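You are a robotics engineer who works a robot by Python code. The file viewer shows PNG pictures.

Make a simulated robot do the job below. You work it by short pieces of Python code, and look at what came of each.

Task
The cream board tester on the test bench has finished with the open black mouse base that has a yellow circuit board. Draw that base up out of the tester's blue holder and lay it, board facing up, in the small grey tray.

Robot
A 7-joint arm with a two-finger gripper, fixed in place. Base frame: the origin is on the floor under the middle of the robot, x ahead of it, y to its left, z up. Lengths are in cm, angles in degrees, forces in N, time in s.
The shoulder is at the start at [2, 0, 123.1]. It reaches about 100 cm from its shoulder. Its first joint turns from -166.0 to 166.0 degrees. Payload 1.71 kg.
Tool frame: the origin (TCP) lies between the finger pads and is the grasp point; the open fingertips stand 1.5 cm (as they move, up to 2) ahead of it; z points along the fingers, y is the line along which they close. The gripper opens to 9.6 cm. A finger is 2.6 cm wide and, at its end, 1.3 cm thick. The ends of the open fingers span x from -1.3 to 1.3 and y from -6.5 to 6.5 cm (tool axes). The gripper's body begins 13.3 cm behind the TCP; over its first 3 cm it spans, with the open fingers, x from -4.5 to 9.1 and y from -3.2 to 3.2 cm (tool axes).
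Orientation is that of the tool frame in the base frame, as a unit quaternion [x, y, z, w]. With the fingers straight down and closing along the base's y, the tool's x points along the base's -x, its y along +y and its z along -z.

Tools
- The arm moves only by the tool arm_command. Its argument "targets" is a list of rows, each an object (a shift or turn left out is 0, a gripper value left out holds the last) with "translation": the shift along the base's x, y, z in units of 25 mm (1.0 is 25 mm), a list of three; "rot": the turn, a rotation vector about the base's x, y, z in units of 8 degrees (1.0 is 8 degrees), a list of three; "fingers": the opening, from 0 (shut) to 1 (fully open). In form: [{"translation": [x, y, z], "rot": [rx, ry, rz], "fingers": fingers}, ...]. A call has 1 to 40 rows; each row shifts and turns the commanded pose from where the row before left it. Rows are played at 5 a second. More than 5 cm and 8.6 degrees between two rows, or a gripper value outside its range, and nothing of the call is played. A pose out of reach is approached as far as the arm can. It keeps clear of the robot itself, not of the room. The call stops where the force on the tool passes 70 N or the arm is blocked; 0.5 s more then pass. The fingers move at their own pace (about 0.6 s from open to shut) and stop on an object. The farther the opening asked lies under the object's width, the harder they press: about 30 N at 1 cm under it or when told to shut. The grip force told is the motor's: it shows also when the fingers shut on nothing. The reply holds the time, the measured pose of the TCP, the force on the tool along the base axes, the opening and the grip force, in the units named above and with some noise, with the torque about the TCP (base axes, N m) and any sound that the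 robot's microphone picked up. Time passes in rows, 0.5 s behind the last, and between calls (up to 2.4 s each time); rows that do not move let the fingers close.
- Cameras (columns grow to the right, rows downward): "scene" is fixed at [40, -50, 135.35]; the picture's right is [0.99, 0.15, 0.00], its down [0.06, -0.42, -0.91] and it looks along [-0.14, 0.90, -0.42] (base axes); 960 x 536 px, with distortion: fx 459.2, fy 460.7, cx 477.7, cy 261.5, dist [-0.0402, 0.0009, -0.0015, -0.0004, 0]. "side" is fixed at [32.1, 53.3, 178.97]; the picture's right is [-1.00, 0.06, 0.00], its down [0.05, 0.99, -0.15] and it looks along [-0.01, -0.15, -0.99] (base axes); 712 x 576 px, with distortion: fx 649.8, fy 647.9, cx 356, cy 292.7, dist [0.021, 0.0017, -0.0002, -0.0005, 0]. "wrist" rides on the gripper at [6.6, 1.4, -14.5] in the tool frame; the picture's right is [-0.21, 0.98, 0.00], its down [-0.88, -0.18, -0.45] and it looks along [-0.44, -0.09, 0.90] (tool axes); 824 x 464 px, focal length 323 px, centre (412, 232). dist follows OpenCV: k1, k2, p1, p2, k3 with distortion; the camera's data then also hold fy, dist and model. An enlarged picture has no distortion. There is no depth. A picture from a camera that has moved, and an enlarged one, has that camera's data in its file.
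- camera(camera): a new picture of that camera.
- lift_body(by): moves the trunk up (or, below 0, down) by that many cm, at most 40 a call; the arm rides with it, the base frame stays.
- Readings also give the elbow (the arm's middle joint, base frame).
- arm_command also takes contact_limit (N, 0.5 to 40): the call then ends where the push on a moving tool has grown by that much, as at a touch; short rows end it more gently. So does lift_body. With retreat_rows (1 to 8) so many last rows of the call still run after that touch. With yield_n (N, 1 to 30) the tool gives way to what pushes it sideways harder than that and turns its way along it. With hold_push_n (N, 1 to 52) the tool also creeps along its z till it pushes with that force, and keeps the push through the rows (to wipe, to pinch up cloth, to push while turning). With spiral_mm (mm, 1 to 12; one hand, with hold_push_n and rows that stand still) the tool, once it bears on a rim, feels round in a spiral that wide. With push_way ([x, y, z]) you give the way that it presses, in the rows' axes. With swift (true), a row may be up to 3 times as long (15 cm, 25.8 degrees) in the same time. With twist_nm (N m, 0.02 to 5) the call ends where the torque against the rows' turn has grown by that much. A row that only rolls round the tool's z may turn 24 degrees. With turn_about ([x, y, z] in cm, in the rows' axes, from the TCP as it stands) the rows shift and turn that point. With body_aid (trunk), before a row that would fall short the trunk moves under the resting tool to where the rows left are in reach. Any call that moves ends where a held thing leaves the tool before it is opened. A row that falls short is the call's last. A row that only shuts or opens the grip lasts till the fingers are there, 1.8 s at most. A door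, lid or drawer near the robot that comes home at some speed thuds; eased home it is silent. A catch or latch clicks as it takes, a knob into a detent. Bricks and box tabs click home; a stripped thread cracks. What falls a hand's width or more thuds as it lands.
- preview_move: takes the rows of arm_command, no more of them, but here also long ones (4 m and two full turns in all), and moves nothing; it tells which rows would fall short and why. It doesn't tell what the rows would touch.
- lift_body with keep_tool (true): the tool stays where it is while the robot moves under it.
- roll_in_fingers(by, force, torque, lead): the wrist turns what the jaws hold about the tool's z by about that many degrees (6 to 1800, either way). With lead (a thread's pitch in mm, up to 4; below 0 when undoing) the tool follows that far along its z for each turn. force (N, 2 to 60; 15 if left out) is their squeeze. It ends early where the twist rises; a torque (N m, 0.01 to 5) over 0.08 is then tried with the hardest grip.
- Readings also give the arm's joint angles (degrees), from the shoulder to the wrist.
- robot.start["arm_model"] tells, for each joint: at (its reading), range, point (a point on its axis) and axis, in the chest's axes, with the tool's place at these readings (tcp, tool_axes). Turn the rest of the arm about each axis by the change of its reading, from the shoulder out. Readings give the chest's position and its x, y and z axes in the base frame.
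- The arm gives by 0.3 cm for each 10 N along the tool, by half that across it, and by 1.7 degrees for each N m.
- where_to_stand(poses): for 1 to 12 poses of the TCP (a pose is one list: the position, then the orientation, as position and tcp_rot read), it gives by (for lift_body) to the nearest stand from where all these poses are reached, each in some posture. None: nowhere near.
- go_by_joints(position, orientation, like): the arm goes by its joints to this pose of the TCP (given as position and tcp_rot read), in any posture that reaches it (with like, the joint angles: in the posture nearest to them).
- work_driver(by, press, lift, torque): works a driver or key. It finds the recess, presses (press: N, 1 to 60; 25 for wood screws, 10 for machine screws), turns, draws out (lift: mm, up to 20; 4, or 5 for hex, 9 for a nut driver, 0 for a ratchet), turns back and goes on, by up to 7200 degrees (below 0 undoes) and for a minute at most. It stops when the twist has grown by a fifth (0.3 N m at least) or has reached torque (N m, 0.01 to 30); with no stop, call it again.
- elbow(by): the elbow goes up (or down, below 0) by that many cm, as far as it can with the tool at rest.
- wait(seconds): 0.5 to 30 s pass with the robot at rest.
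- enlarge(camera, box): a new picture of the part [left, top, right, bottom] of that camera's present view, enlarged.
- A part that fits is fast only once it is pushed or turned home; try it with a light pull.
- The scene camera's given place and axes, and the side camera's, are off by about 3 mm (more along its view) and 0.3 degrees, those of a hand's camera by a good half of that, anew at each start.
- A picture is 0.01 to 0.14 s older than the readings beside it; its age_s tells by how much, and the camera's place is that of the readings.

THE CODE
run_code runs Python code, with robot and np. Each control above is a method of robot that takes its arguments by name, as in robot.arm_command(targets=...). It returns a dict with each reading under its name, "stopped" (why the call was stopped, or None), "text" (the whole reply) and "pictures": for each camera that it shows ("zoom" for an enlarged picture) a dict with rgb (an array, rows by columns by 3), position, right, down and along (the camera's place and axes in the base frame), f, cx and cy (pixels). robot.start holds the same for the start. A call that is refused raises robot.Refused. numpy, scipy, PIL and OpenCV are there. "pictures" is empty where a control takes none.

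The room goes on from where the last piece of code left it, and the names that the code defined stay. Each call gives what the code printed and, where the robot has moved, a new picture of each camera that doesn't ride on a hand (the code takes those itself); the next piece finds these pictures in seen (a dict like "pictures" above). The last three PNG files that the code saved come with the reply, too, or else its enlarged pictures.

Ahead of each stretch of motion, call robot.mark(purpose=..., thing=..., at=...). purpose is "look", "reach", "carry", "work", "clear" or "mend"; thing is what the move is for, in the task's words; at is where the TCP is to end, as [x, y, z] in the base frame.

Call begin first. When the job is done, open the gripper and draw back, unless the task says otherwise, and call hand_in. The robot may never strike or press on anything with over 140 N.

Request:
begin()

```text
The code runs in /workdir/runs/start0.
time_s: 0.0
position: [2.54, 47.21, 111.25]
tcp_rot: [0.005, 1.0, 0.001, -0.001]
contact_force: [0.6, 0.5, 0.3]
moment: [0.03, 0.0, 0.0]
grip_width: 9.6
grip_force: 0.1
joint angles: [-77.5, 26.1, 18.5, 109.5, -12.3, 46.2, 103.3]
elbow: [5.31, 20.68, 157.85]
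trunk travel left (down, up): [-31.0, 7.5]
chest position: [1.94, 0.05, 123.09]
chest axes: [[0.9999, 0.0005, -0.0165], [-0.0005, 1.0, -0.0001], [0.0165, 0.0001, 0.9999]]
at 0 s; pictures: scene, side
```

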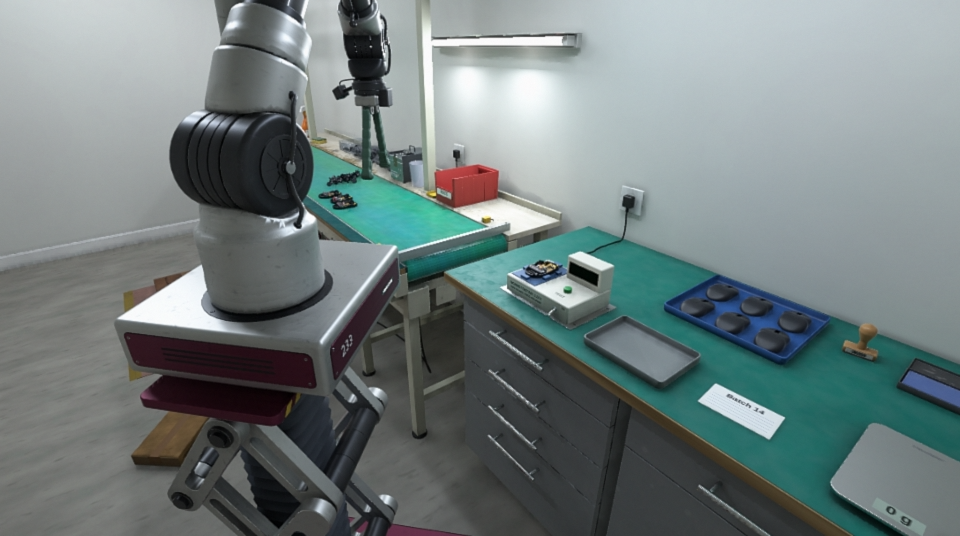

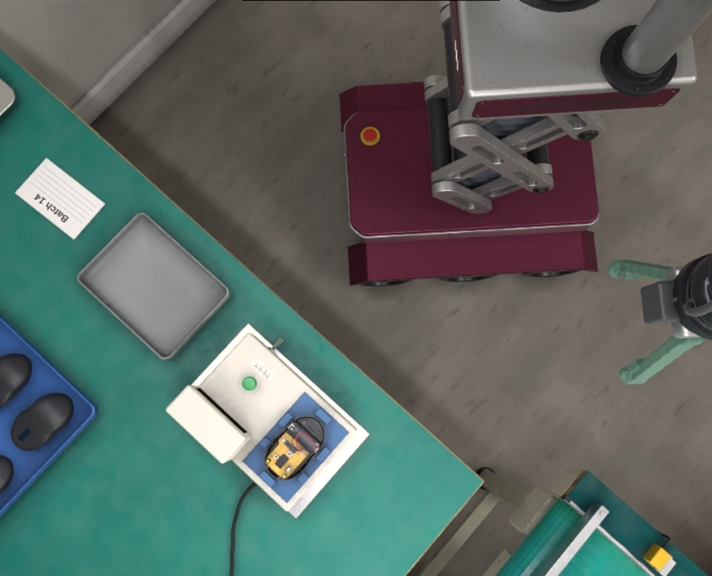

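```python
from PIL import Image
print(robot.start.keys())
print(robot.start['arm_model'])
z1=robot.enlarge(camera="side", box=[230,385,360,515])['pictures']['zoom']
z2=robot.enlarge(camera="scene", box=[495,235,625,335])['pictures']['zoom']
z3=robot.enlarge(camera="scene", box=[512,248,572,290])['pictures']['zoom']
for z in (z1,z2,z3):
    print({k:(v if k!='rgb' else v.shape) for k,v in z.items()})
```

```text
dict_keys(['stopped', 'text', 'time_s', 'position', 'tcp_rot', 'contact_force', 'moment', 'grip_width', 'grip_force', 'joint angles', 'elbow', 'trunk travel left (down, up)', 'chest position', 'chest axes', 'pictures', 'arm_model'])
{'at': [-77.52, 26.07, 18.48, 109.53, -12.34, 46.22, 103.34], 'range': [[-164.0, 164.0], [-84.0, 118.0], [-147.0, 147.0], [2.0, 147.0], [-164.0, 164.0], [-115.0, 115.0], [-172.0, 172.0]], 'point': [[0.25, -0.01, -16.89], [-0.02, -0.01, 0.05], [0.94, 5.17, 10.91], [2.75, 20.72, 34.65], [1.39, 31.06, 29.87], [-1.79, 47.24, 13.92], [-1.57, 47.25, 6.92]], 'axis': [[0.0164, 0.0001, -0.9999], [-0.9763, 0.2161, -0.016], [0.0802, 0.4289, 0.8998], [-0.9897, -0.0731, 0.123], [-0.1385, 0.7052, -0.6953], [-0.9745, -0.2221, -0.0311], [0.0315, 0.0018, -0.9995]], 'slides': [False, False, False, False, False, False, False], 'tcp': [-0.98, 47.28, -11.77], 'tool_axes': [[-0.9995, 0.0089, -0.0315], [0.0088, 1.0, 0.0021], [0.0315, 0.0018, -0.9995]]}
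{'position': array([ 32.1 ,  53.3 , 178.97]), 'right': array([-0.9985,  0.0555,  0.    ]), 'down': array([ 0.0549,  0.9872, -0.15  ]), 'along': array([-0.0083, -0.1498, -0.9887]), 'f': 2885.4, 'cx': 626.2, 'cy': -410.6, 'age_s': 0.034, 'rgb': (577, 712, 3)}
{'position': array([ 40.  , -50.  , 135.35]), 'right': array([0.9888, 0.1493, 0.    ]), 'down': array([ 0.0632, -0.4186, -0.906 ]), 'along': array([-0.1353,  0.8958, -0.4233]), 'f': 2461.5, 'cx': 36.5, 'cy': 141.7, 'age_s': 0.042, 'rgb': (538, 960, 3)}
{'position': array([ 40.  , -50.  , 135.35]), 'right': array([0.9888, 0.1493, 0.    ]), 'down': array([ 0.0632, -0.4186, -0.906 ]), 'along': array([-0.1353,  0.8958, -0.4233]), 'f': 5883.8, 'cx': -345.8, 'cy': 172.3, 'age_s': 0.042, 'rgb': (538, 960, 3)}
at 0 s; pictures: 002_zoom.png, 003_zoom.png, 004_zoom.png
```

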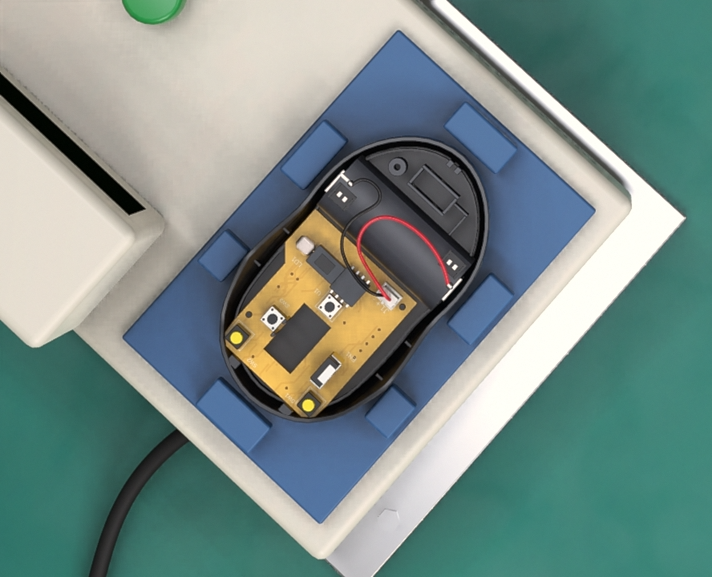

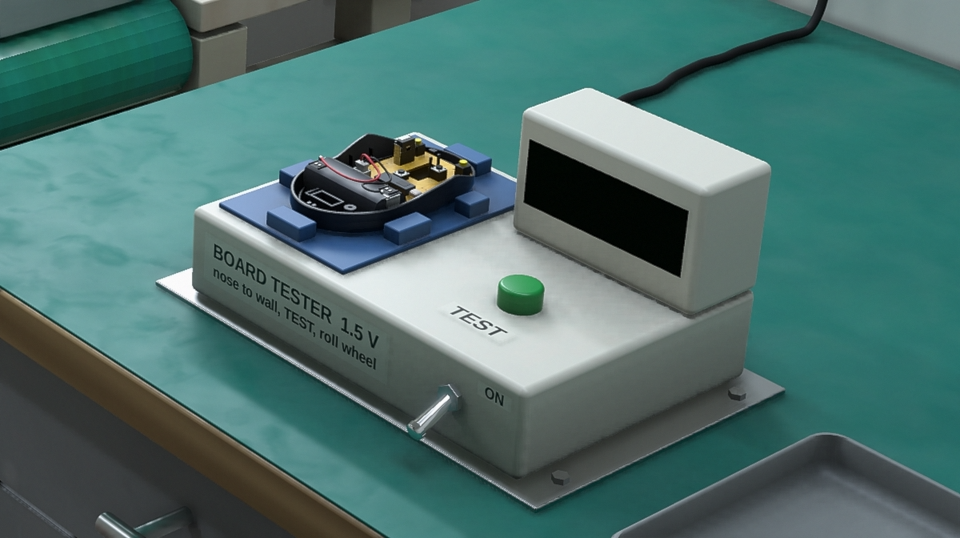

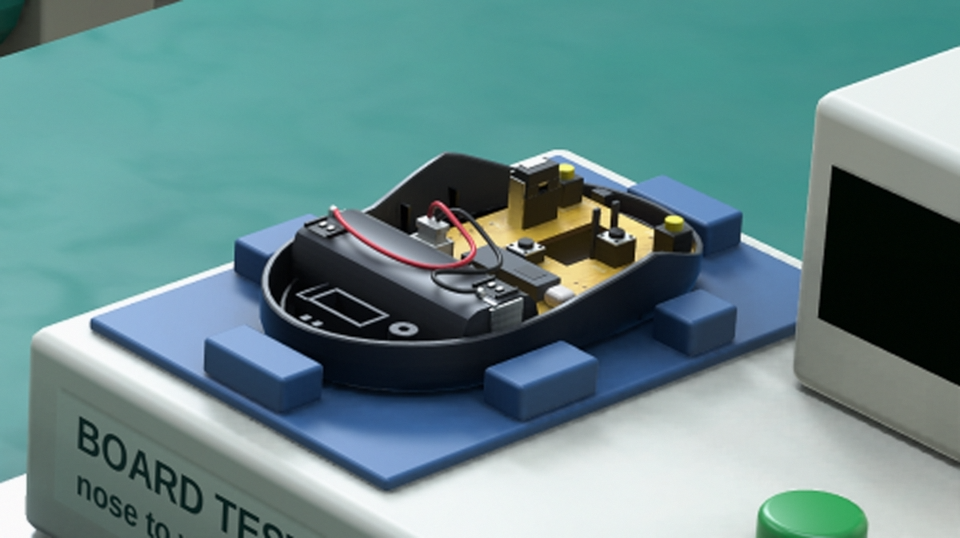

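```python
np.set_printoptions(precision=2,suppress=True)
def ray(c,uv):
    d=np.array(c['along'])+np.array(c['right'])*(uv[0]-c['cx'])/c['f']+np.array(c['down'])*(uv[1]-c['cy'])/c.get('fy',c['f'])
    return np.array(c['position'],float),d/np.linalg.norm(d)
def tri(*obs):
    A=np.zeros((3,3));b=np.zeros(3);rs=[]
    for c,uv in obs:
        p,d=ray(c,uv);M=np.eye(3)-np.outer(d,d);A+=M;b+=M@p;rs.append((p,M))
    x=np.linalg.solve(A,b)
    return x,[round(float(np.linalg.norm(M@(x-p))),2) for p,M in rs]
def onz(c,uv,z):
    p,d=ray(c,uv);return p+d*(z-p[2])/d[2]
def proj(c,P):
    v=np.array(P)-np.array(c['position']);w=v@c['along']
    return np.array([c['cx']+c['f']*(v@c['right'])/w,c['cy']+c.get('fy',c['f'])*(v@c['down'])/w])
print('A',tri((z1,(400,30)),(z3,(388,484))))
print('B',tri((z1,(595,210)),(z3,(91,320))))
print('C',tri((z1,(320,522)),(z3,(556,155))))
print('y1',tri((z1,(236,338)),(z3,(675,220))))
print('y2',tri((z1,(308,405)),(z3,(566,168))))
print('b1',tri((z1,(273,318)),(z3,(616,232))))
print('b2',tri((z1,(329,306)),(z3,(526,242))))
print('blk rear',tri((z1,(466,102)),(z3,(283,372))),tri((z1,(517,150)),(z3,(205,340))))
print('blk side rear',tri((z1,(323,120)),(z3,(522,385))),tri((z1,(281,167)),(z3,(596,358))))
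print('blk side front',tri((z1,(224,229)),(z3,(693,320))),tri((z1,(199,259)),(z3,(736,305))))
z4=robot.enlarge(camera="side", box=[60,195,260,375])['pictures']['zoom']
z5=robot.enlarge(camera="scene", box=[570,305,715,395])['pictures']['zoom']
z6=robot.enlarge(camera="side", box=[150,315,390,525])['pictures']['zoom']
```

```text
A (array([39.35, 52.95, 81.  ]), [0.34, 0.34])
B (array([33.06, 59.21, 81.03]), [0.41, 0.41])
C (array([42.53, 68.69, 81.14]), [0.46, 0.46])
y1 (array([44.91, 62.55, 82.63]), [0.41, 0.41])
y2 (array([42.65, 64.78, 82.63]), [0.42, 0.42])
b1 (array([43.7 , 61.99, 82.53]), [0.4, 0.4])
b2 (array([41.88, 61.73, 82.29]), [0.42, 0.42])
blk rear (array([37.15, 55.42, 82.05]), [0.38, 0.38]) (array([35.53, 57.08, 81.82]), [0.41, 0.41])
blk side rear (array([41.89, 55.76, 81.97]), [0.39, 0.39]) (array([43.34, 57.21, 81.96]), [0.39, 0.39])
blk side front (array([45.28, 59.1 , 82.03]), [0.39, 0.39]) (array([46.15, 60.02, 81.98]), [0.38, 0.38])
at 0 s; pictures: 005_zoom.png, 006_zoom.png, 007_zoom.png
```

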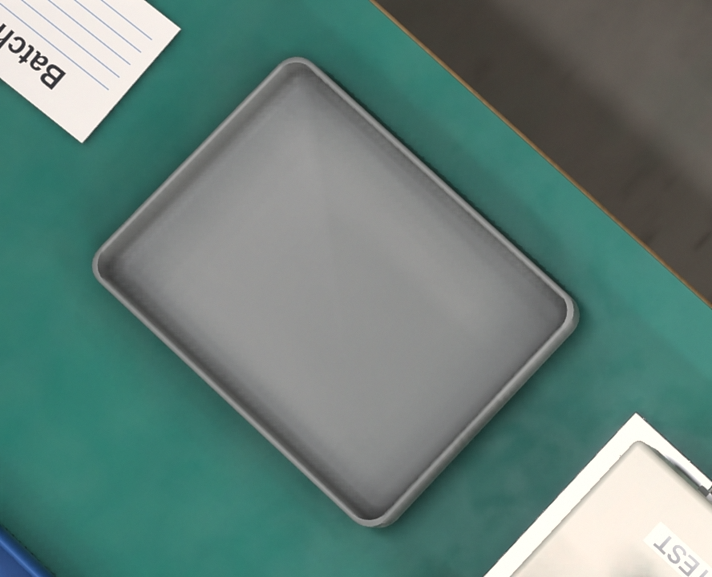

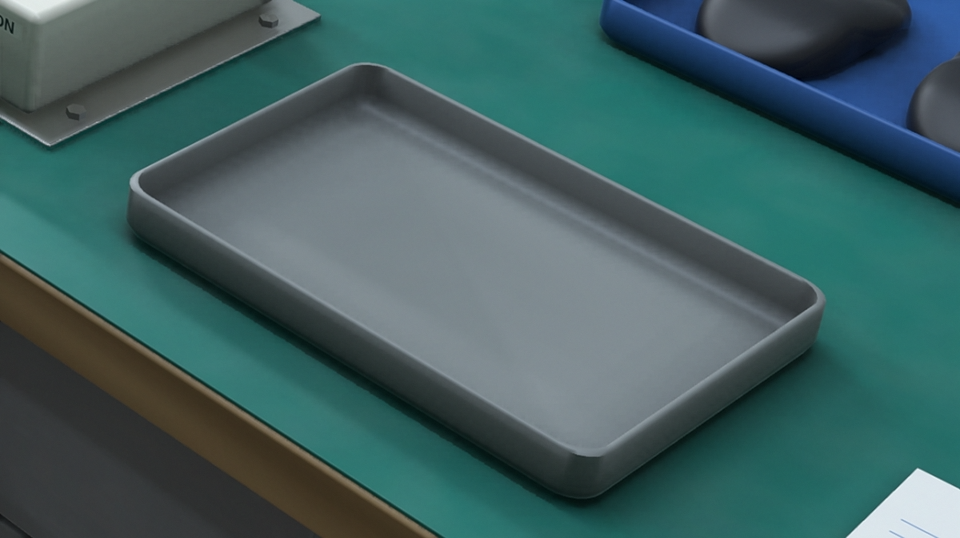

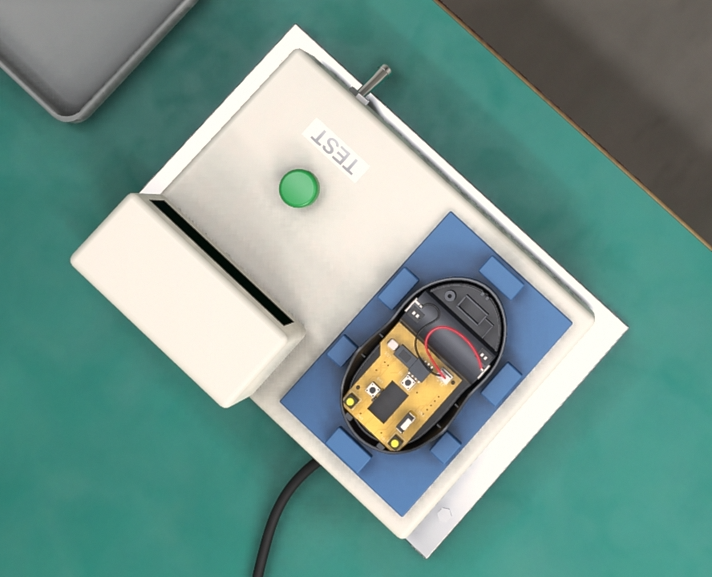

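```python
T=[tri((z4,(296,59)),(z5,(588,455))),tri((z4,(572,312)),(z5,(133,180))),tri((z4,(372,523)),(z5,(367,64))),tri((z4,(95,266)),(z5,(821,294)))]
for t in T: print(t)
print('tray c',np.mean([t[0] for t in T],0))
print('flange corner',tri((z4,(637,413)),(z5,(51,146))))
print('card',tri((z4,(82,142)),(z5,(918,468))))
print('disp',tri((z6,(287,331)),(z2,(524,110))),tri((z6,(228,405)),(z2,(589,88))),tri((z6,(133,195)),(z2,(704,195))),tri((z6,(72,261)),(z2,(770,164))))
print('button',tri((z6,(298,188)),(z2,(520,285))))
A=onz(z1,(400,30),81.05);B=onz(z1,(595,210),81.05);C=onz(z1,(320,522),81.05);D=onz(z1,(123,337),81.05)
print(A,B,C,D)
c0=(A+B+C+D)/4
u=(C+D-A-B);u/=np.linalg.norm(u);v=np.cross([0,0,1],u)
print(c0,u,np.degrees(np.arctan2(u[1],u[0])))
def loc(P): return np.array([(P-c0)@u,(P-c0)@v,P[2]])
for n,uv,z in [('rear',(455,148),82.3),('nose',(258,405),82.3),('waistL',(290,218),82.5),('waistR',(428,330),82.5),('wideL',(328,170),82.3),('wideR',(473,280),82.3),('fL',(240,262),83),('fR',(395,380),83),
  ('blkLr',(281,167),82),('blkLr2',(303,189),82),('blkLf',(224,229),82),('blkLf2',(246,250),82),('blkRr',(447,322),82),('blkRr2',(470,344),82),('blkRf',(392,385),82),('blkRf2',(416,408),82),('disp',(163,225),81),('disptop',(135,245),87)]:
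    print(n,loc(onz(z1,uv,z)))
print(robot.start['pictures'].keys())
w0=robot.camera(camera='wrist')['pictures']['wrist']
Image.fromarray(w0['rgb']).save('w0.png')
z7=robot.enlarge(camera="side", box=[255,408,335,488])['pictures']['zoom']
Image.fromarray(z7['rgb']).resize((1424,1154),Image.LANCZOS).save('z7.png')
```

```text
(array([64.52, 23.28, 77.97]), [0.22, 0.22])
(array([50.99, 36.85, 78.06]), [0.28, 0.28])
(array([60.85, 46.64, 78.08]), [0.33, 0.33])
(array([74.4 , 33.29, 78.08]), [0.24, 0.24])
tray c [62.69 35.01 78.05]
flange corner (array([48.28, 41.77, 76.07]), [0.27, 0.27])
card (array([75.93, 26.5 , 76.21]), [0.22, 0.22])
disp (array([47.32, 58.46, 87.45]), [0.37, 0.37]) (array([50.46, 61.92, 87.28]), [0.3, 0.3]) (array([55.01, 51.28, 87.06]), [0.36, 0.36]) (array([58.13, 54.42, 87.32]), [0.31, 0.31])
button (array([47.42, 51.27, 81.89]), [0.39, 0.39])
[39.69 52.97 81.05] [33.47 59.24 81.05] [43.   68.73 81.05] [49.26 62.48 81.05]
[41.35 60.85 81.05] [0.71 0.71 0.  ] 44.84278708814989
rear [-5.19 -0.39 82.3 ]
nose [ 5.14  0.39 82.3 ]
waistL [ 0.07 -2.89 82.5 ]
waistR [-0.33  2.89 82.5 ]
wideL [-1.88 -3.02 82.3 ]
wideR [-2.46  2.91 82.3 ]
fL [ 2.12 -3.12 83.  ]
fR [ 1.48  3.15 83.  ]
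blkLr [-0.88 -4.25 82.  ]
blkLr2 [-0.84 -3.23 82.  ]
blkLf [ 1.84 -4.28 82.  ]
blkLf2 [ 1.85 -3.28 82.  ]
blkRr [-0.87  3.19 82.  ]
blkRr2 [-0.86  4.22 82.  ]
blkRf [ 1.81  3.2  82.  ]
blkRf2 [ 1.82  4.28 82.  ]
disp [ 3.24 -5.93 81.  ]
disptop [ 3.34 -5.73 87.  ]
dict_keys(['scene', 'wrist', 'side'])
at 0 s; pictures: w0.png, z7.png
```

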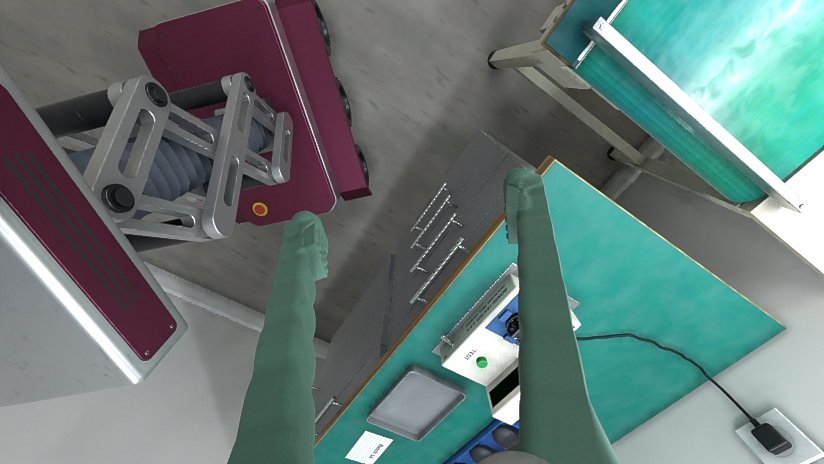

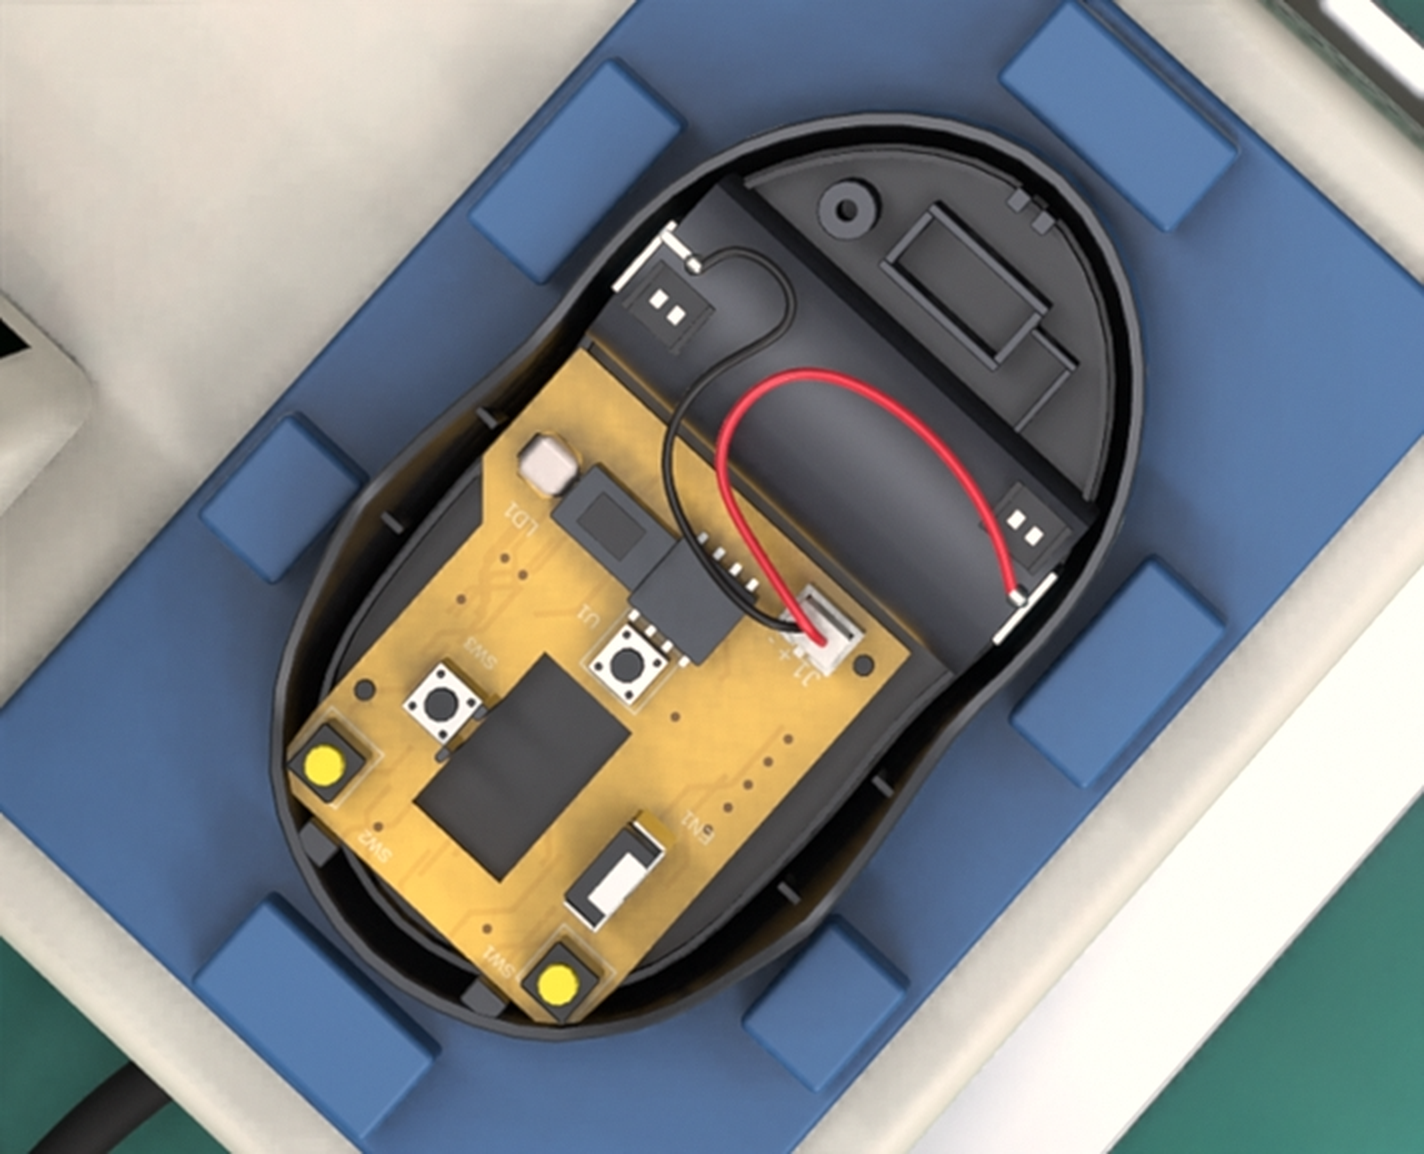

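```python
print('peak far',tri((z7,(830/2,915/2)),(z3,(446,154))))
print('peak near',tri((z7,(362/2,495/2)),(z3,(655,254))))
print('waist near',tri((z7,(530/2,345/2)),(z3,(555,312))))
for uv,z in [((830,915),83.2),((362,495),83.2),((530,345),82.4),((960,725),82.4)]:
    print(loc(onz(z7,np.array(uv)/2,z)))
f1=robot.enlarge(camera="scene", box=[325,95,425,190])['pictures']['zoom']
f2=robot.enlarge(camera="side", box=[590,245,712,395])['pictures']['zoom']
f3=robot.enlarge(camera="wrist", box=[260,140,580,320])['pictures']['zoom']
```

```text
peak far (array([39.99, 64.24, 83.01]), [0.29, 0.29])
peak near (array([44.41, 59.9 , 83.07]), [0.36, 0.36])
waist near (array([42.61, 58.56, 82.28]), [0.51, 0.51])
[ 1.61  3.16 83.2 ]
[ 1.74 -3.07 83.2 ]
[-0.36 -2.86 82.4 ]
[-0.51  2.89 82.4 ]
at 0 s; pictures: 010_zoom.png, 011_zoom.png, 012_zoom.png
```

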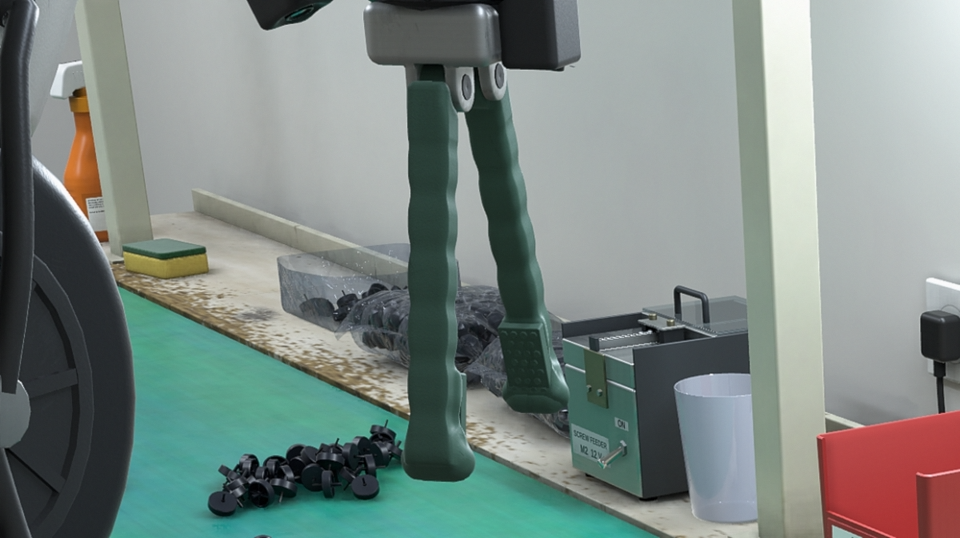

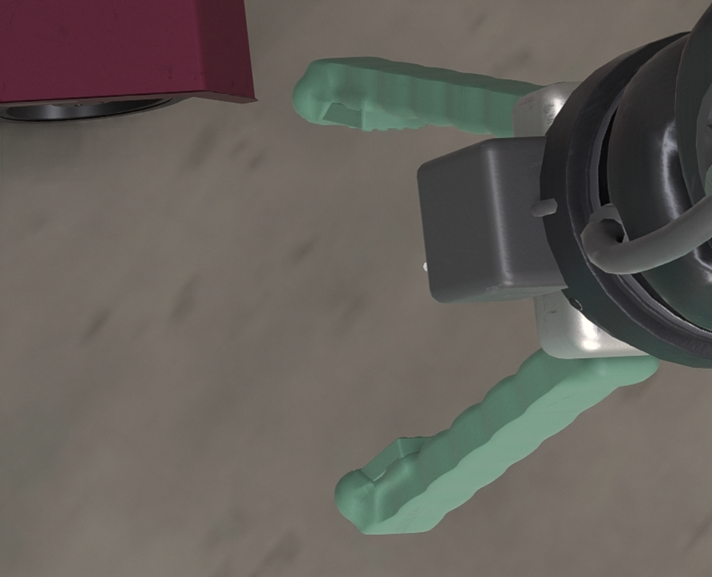

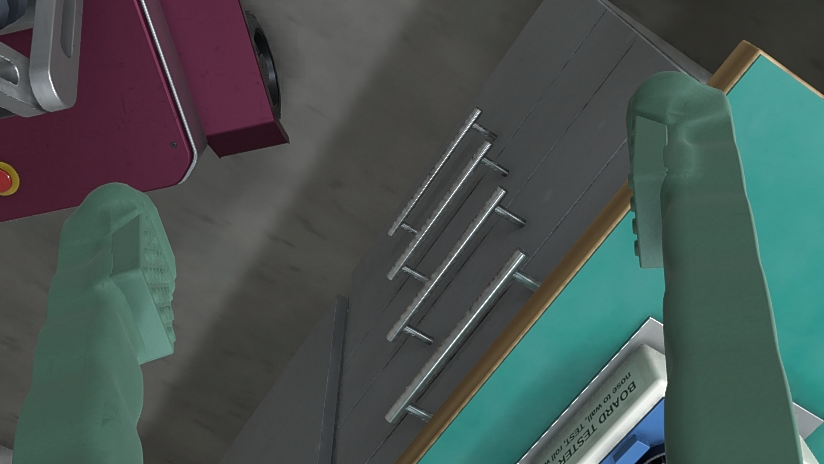

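```python
from scipy.spatial.transform import Rotation as R
state={'r':robot.start,'f':1.0}
def Rz(deg): return R.from_euler('z',deg,degrees=True)*R.from_quat([0,1,0,0])
def rows_to(P,Rt=None,f=None,n=None,step=2.5):
    r=state['r'];p0=np.array(r['position']);R0=R.from_quat(r['tcp_rot'])
    d=np.array(P)-p0
    rv=np.zeros(3) if Rt is None else np.degrees((Rt*R0.inv()).as_rotvec())
    if n is None: n=int(max(2,np.ceil(np.linalg.norm(d)/step),np.ceil(np.linalg.norm(rv)/4.5)))
    s=(1-np.cos(np.linspace(0,np.pi,n+1)))/2
    rows=[]
    for i in range(n):
        ds=s[i+1]-s[i]
        row={'translation':list(map(float,d*ds/2.5)),'rot':list(map(float,rv*ds/8))}
        if f is not None: row['fingers']=float(state['f']+(f-state['f'])*s[i+1])
        rows.append(row)
    return rows
def run(rows,**kw):
    r=robot.arm_command(targets=rows,**kw);state['r']=r
    for x in rows:
        if 'fingers' in x: state['f']=x['fingers']
    print(r['text']);return r
G=c0+u*0.48
P=[G[0]-0.1,G[1],90.0]
rows=rows_to(P,Rz(45),f=0.78)
print(robot.preview_move(targets=rows)['text'])
q=list(Rz(45).as_quat())
print(robot.where_to_stand(poses=[[G[0],G[1],83]+q,[63,35.3,78]+q,[63,35.3,92]+q])['text'])
```

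```text
every row is in reach
by: None
at 0 s; pictures: scene, side
```

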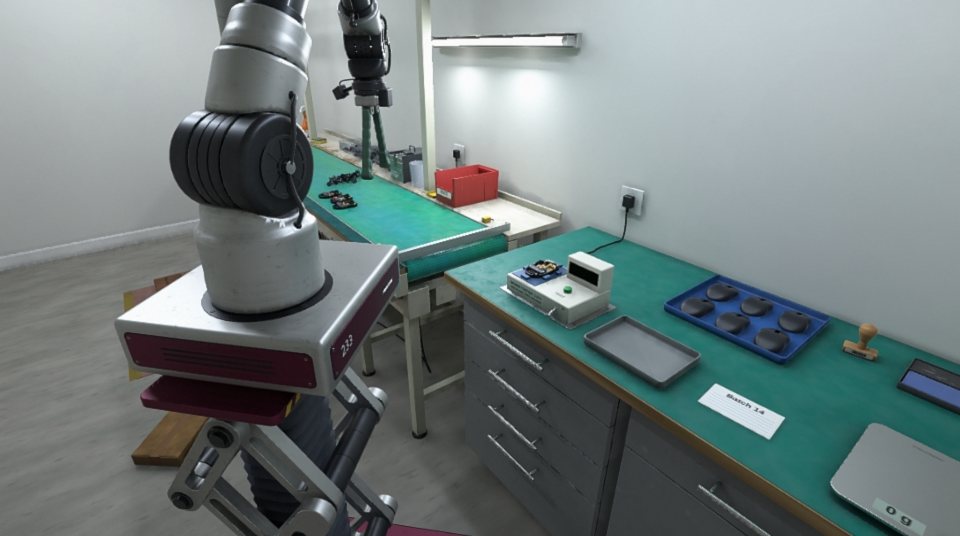

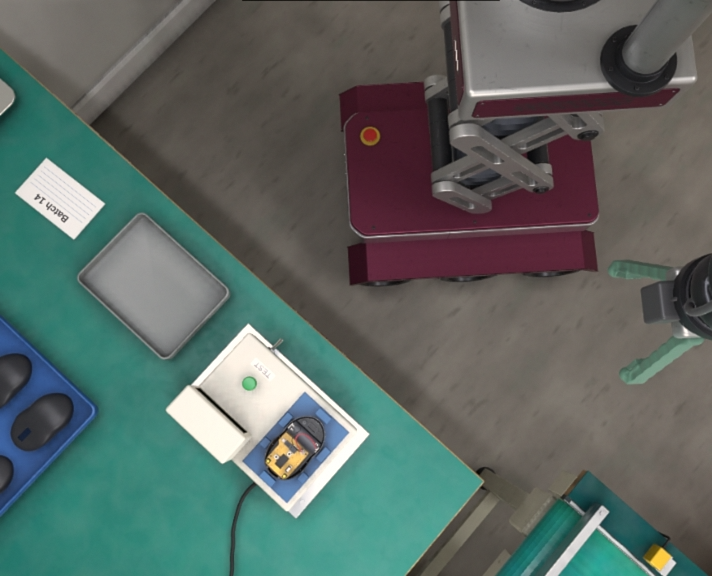

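```python
am=robot.start['arm_model'];pt=np.array(am['point'])
print(np.linalg.norm(pt[3]-pt[1]),np.linalg.norm(pt[5]-pt[3]),np.linalg.norm(np.array(am['tcp'])-pt[5]))
def Rl(yaw,lean):
    vv=np.array([-np.sin(np.radians(yaw)),np.cos(np.radians(yaw)),0])
    return R.from_rotvec(-vv*np.radians(lean))*Rz(yaw)
for lean in (0,3,5,8,12):
    q=list(Rl(45,lean).as_quat())
    print(lean,Rl(45,lean).apply([0,0,1]),robot.where_to_stand(poses=[[G[0],G[1],83]+q])['text'],robot.where_to_stand(poses=[[63,35.3,78]+q])['text'],robot.where_to_stand(poses=[[G[0],G[1],83]+q,[G[0],G[1],93]+q,[63,35.3,78]+q,[63,35.3,92]+q])['text'])
    rows=rows_to(P,Rl(45,lean),f=0.78)+[{'translation':[0,0,-7/2.5]},{'translation':[0,0,10/2.5]},{'translation':[(63-G[0])/2.5,(35.3-G[1])/2.5,0]},{'translation':[0,0,-15/2.5]}]
    print(len(rows),robot.preview_move(targets=rows)['text'])
```

```text
40.429763788575364 33.96549572728183 25.70279751311129
0 [ 0.  0. -1.] by: None by: -20.0 by: None
23 every row is in reach
3 [ 0.04  0.04 -1.  ] by: None by: -20.0 by: None
23 every row is in reach
5 [ 0.06  0.06 -1.  ] by: None by: -20.0 by: None
23 every row is in reach
8 [ 0.1   0.1  -0.99] by: -10.0 by: -20.0 by: -10.0
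23 every row is in reach
12 [ 0.15  0.15 -0.98] by: -10.0 by: -20.0 by: -10.0
23 every row is in reach
at 0 s; pictures: scene, side
```

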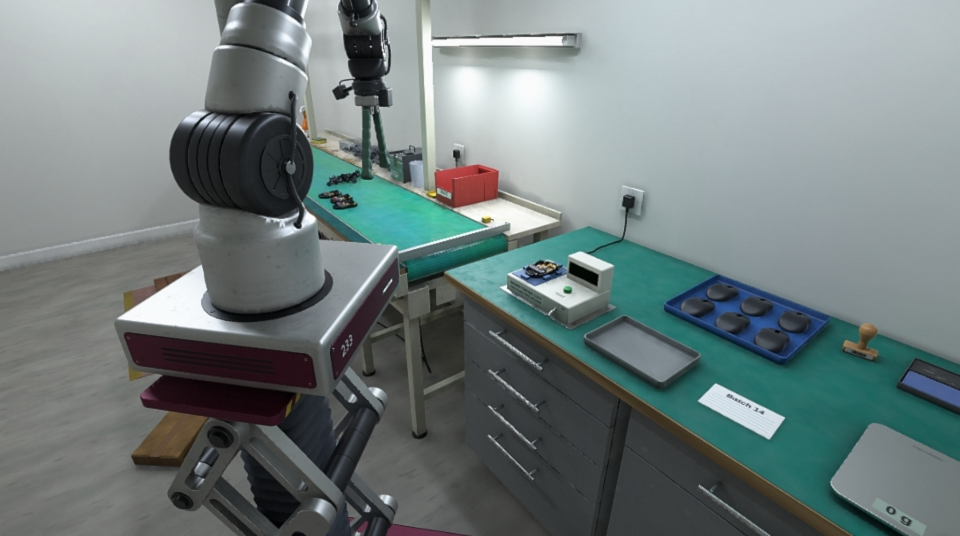

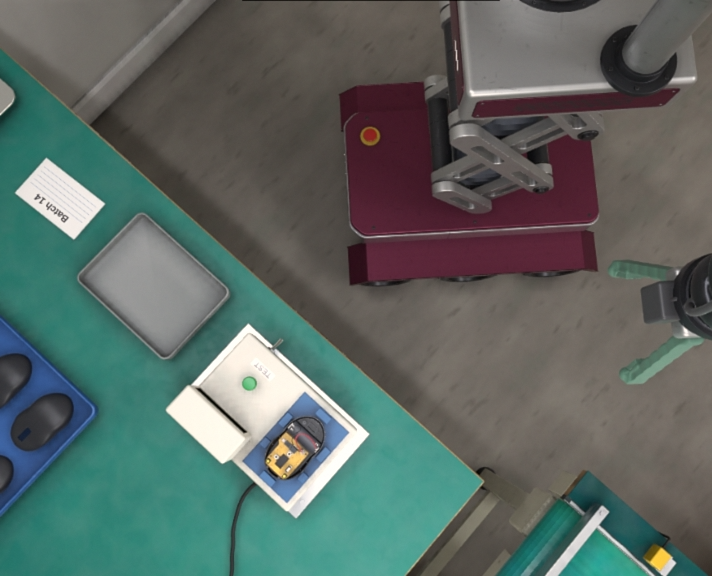

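```python
RG=Rl(45,4)
P=[G[0]-0.2,G[1]-0.1,88.0]
robot.mark(purpose="reach",thing="open black mouse base with the yellow circuit board",at=[float(x) for x in P])
r=robot.lift_body(by=-12);state['r']=r;print(r['text'])
rows=rows_to(P,RG,f=0.78)
pv=robot.preview_move(targets=rows)['text'];print(pv)
if 'every row' in pv:
    r=run(rows)
    w1=robot.camera(camera='wrist')['pictures']['wrist']
    Image.fromarray(w1['rgb']).save('w1.png')
    wz=robot.enlarge(camera="wrist", box=[270,90,570,300])['pictures']['zoom']
    Image.fromarray(wz['rgb']).resize((1648,928),Image.LANCZOS).save('wz.png')
    sz=robot.enlarge(camera="scene", box=[495,225,595,295])['pictures']['zoom']
    Image.fromarray(sz['rgb']).save('sz.png')
```

```text
time_s: 2.0
position: [2.65, 47.29, 99.42]
tcp_rot: [0.005, 1.0, 0.002, -0.002]
contact_force: [-1.1, 0.0, -0.3]
moment: [0.0, -0.02, 0.0]
grip_width: 9.6
grip_force: 0.0
joint angles: [-77.2, 25.9, 18.5, 109.6, -12.1, 46.2, 102.9]
elbow: [5.32, 20.62, 145.84]
trunk travel left (down, up): [-19.0, 19.5]
chest position: [1.82, 0.12, 111.07]
chest axes: [[0.9999, 0.0003, -0.0165], [-0.0003, 1.0, -0.0001], [0.0165, 0.0001, 0.9999]]
every row is in reach
time_s: 6.6
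position: [41.34, 61.15, 87.96]
tcp_rot: [-0.381, 0.924, 0.014, 0.034]
contact_force: [-0.3, -0.6, -0.4]
moment: [0.01, 0.01, -0.01]
grip_width: 7.6
grip_force: 0.1
joint angles: [-50.2, 65.6, 22.3, 51.6, -25.3, 62.1, 25.7]
elbow: [25.27, 30.36, 124.28]
joints allow a turn about the tool's z of: [170.0, -210.0]
trunk travel left (down, up): [-19.0, 19.5]
chest position: [1.83, 0.12, 111.08]
chest axes: [[0.9999, -0.0001, -0.0166], [0.0001, 1.0, -0.0001], [0.0166, 0.0001, 0.9999]]
at 7 s; pictures: scene, side, w1.png, wz.png, sz.png
```

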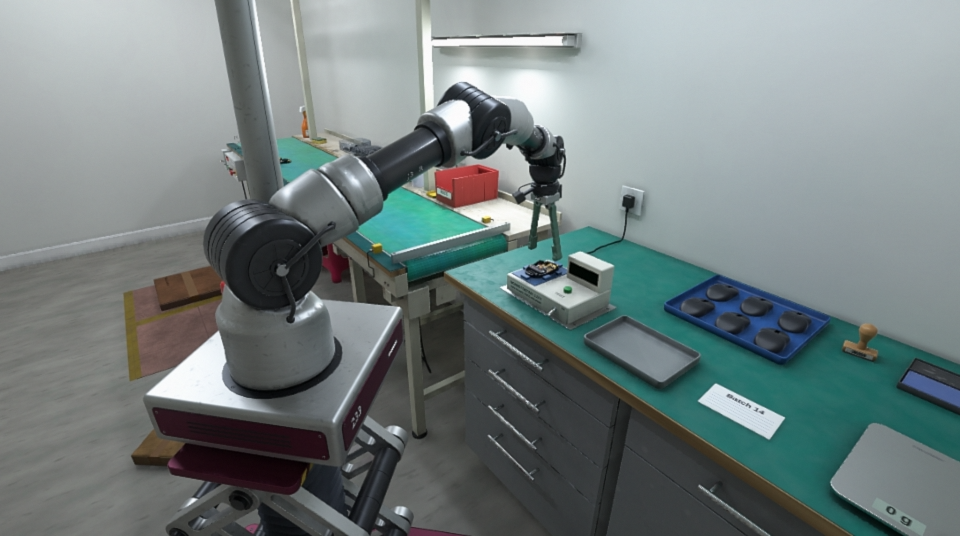

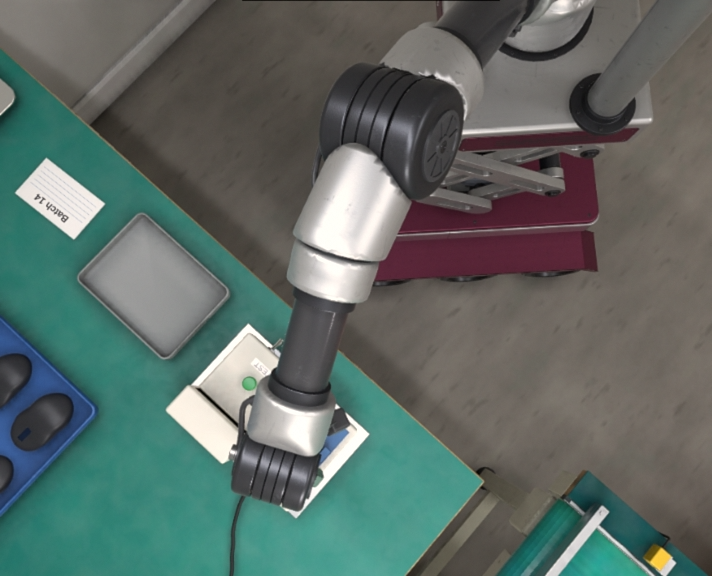

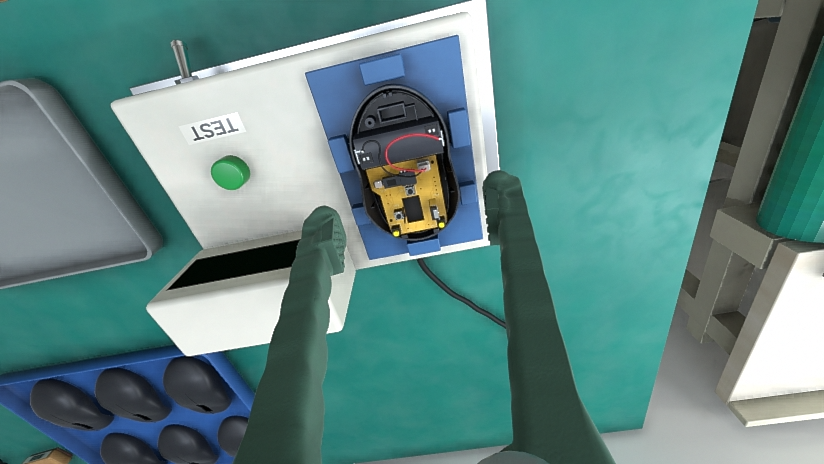

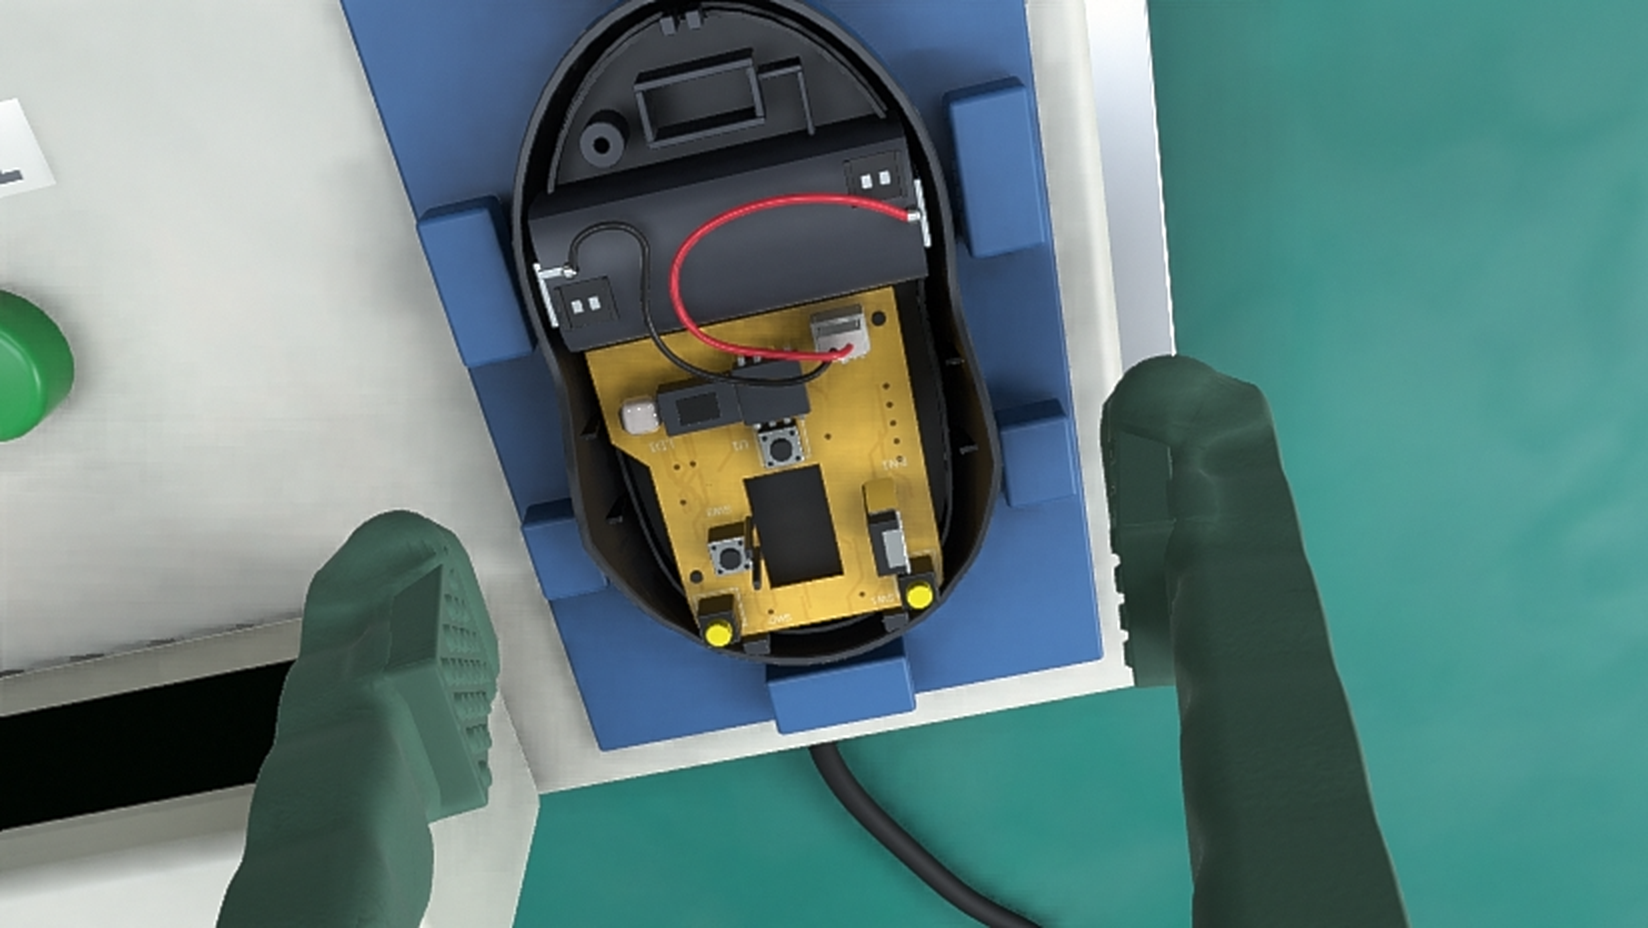

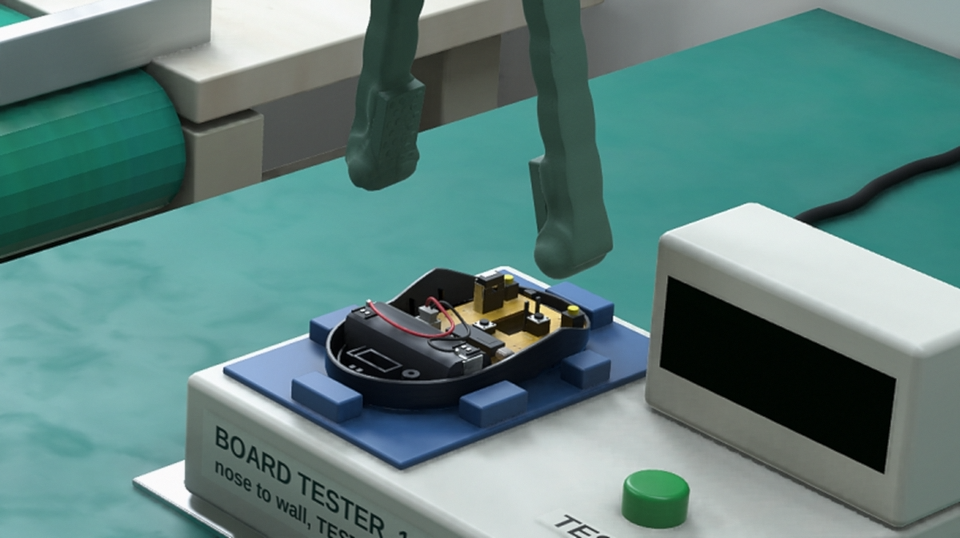

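```python
print({k:(x if k!='rgb' else x.shape) for k,x in wz.items()})
print({k:(x if k!='rgb' else x.shape) for k,x in w1.items()})
def h(uv): return (np.array(uv)+0.5)/2-0.5
for z in (80.8,81.05,81.3):
    a=onz(w1,(305.5,72),z);b=onz(w1,(458.5,36),z);c=onz(wz,h((1102,657)),z);d=onz(wz,h((602,750)),z)
    print(z,loc(a),loc(b),loc(c),loc(d),np.linalg.norm(a-b),np.linalg.norm(c-d),np.linalg.norm(a-d),np.linalg.norm(b-c))
print(loc(A),loc(B),loc(C),loc(D))
for n,uv in [('Lr o',(466,366)),('Lr i',(530,355)),('Lf o',(524,526)),('Lf m',(572,516)),('Rr i',(973,257)),('Rr o',(1043,245)),('Rf o',(1066,416)),('Rf i',(1000,428))]:
    print(n,loc(onz(wz,h(uv),81.95)))
for n,a,b in [('y1',(718,633),(675,220)),('y2',(919,595),(566,168)),('b1',(730,556),(616,232)),('b2',(781,449),(526,242))]:
    x,e=tri((wz,h(a)),(z3,b));print(n,loc(x),e)
for uv in [(236,338),(308,405)]: print(loc(onz(z1,uv,82.63)))
r=state['r'];p=np.array(r['position']);Rt=R.from_quat(r['tcp_rot'])
print('tcp',loc(p))
from PIL import ImageDraw
def overlay(c,name,s=2):
    im=Image.fromarray(c['rgb']).resize((c['rgb'].shape[1]*s,c['rgb'].shape[0]*s),Image.LANCZOS);dr=ImageDraw.Draw(im)
    r=state['r'];p=np.array(r['position']);Rt=R.from_quat(r['tcp_rot']);g=r['grip_width']/2
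    for sg in (-1,1):
        for zz,col in ((1.7,'red'),(1.1,'yellow')):
            pts=[tuple((proj(c,p+Rt.apply([x,sg*y,zz]))+0.5)*s) for x,y in [(-1.3,g+.3),(1.3,g+.3),(1.3,g+1.6),(-1.3,g+1.6),(-1.3,g+.3)]]
            dr.line(pts,fill=col)
        q=(proj(c,p+Rt.apply([0,sg*g,0]))+0.5)*s;dr.ellipse([q[0]-3,q[1]-3,q[0]+3,q[1]+3],fill='cyan')
    im.save(name)
overlay(wz,'o1.png');overlay(sz,'o2.png')
```

```text
{'position': array([ 34.99,  56.78, 101.74]), 'right': array([-0.54,  0.84,  0.01]), 'down': array([0.73, 0.46, 0.51]), 'along': array([ 0.42,  0.29, -0.86]), 'f': 713.3, 'cx': 394.3, 'cy': 313.8, 'age_s': 0.031, 'rgb': (464, 824, 3)}
{'position': array([ 34.99,  56.78, 101.74]), 'right': array([-0.54,  0.84,  0.01]), 'down': array([0.73, 0.46, 0.51]), 'along': array([ 0.42,  0.29, -0.86]), 'f': 322.8, 'cx': 412.0, 'cy': 232.0, 'age_s': 0.031, 'rgb': (464, 824, 3)}
80.8 [-7.12 -4.5  80.8 ] [-7.06  4.45 80.8 ] [ 6.48  4.48 80.8 ] [ 6.52 -4.48 80.8 ] 8.947014870643663 8.967024624764091 13.63777622518227 13.542021243013524
81.05 [-7.12 -4.42 81.05] [-7.06  4.42 81.05] [ 6.32  4.45 81.05] [ 6.35 -4.41 81.05] 8.840197596638841 8.85996845684666 13.474956547231189 13.380344771630835
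81.3 [-7.13 -4.35 81.3 ] [-7.07  4.38 81.3 ] [ 6.15  4.41 81.3 ] [ 6.18 -4.34 81.3 ] 8.73338032263402 8.752912288929219 13.312136869280115 13.218668300248147
[-6.74 -4.41 81.05] [-6.73  4.41 81.05] [ 6.72  4.42 81.05] [ 6.75 -4.42 81.05]
Lr o [-1.23 -4.22 81.95]
Lr i [-1.19 -3.27 81.95]
Lf o [ 1.43 -4.17 81.95]
Lf m [ 1.42 -3.41 81.95]
Rr i [-1.26  3.2  81.95]
Rr o [-1.22  4.18 81.95]
Rf o [ 1.39  4.21 81.95]
Rf i [ 1.37  3.23 81.95]
y1 [ 3.2  -1.44 82.9 ] [0.18, 0.18]
y2 [ 3.17  1.69 82.91] [0.21, 0.21]
b1 [ 2.   -0.97 82.77] [0.2, 0.2]
b2 [ 0.57  0.14 82.51] [0.22, 0.22]
[ 4.02 -1.58 82.63]
[ 4.    1.6  82.63]
tcp [ 0.2   0.22 87.96]
at 7 s; pictures: o1.png, o2.png
```

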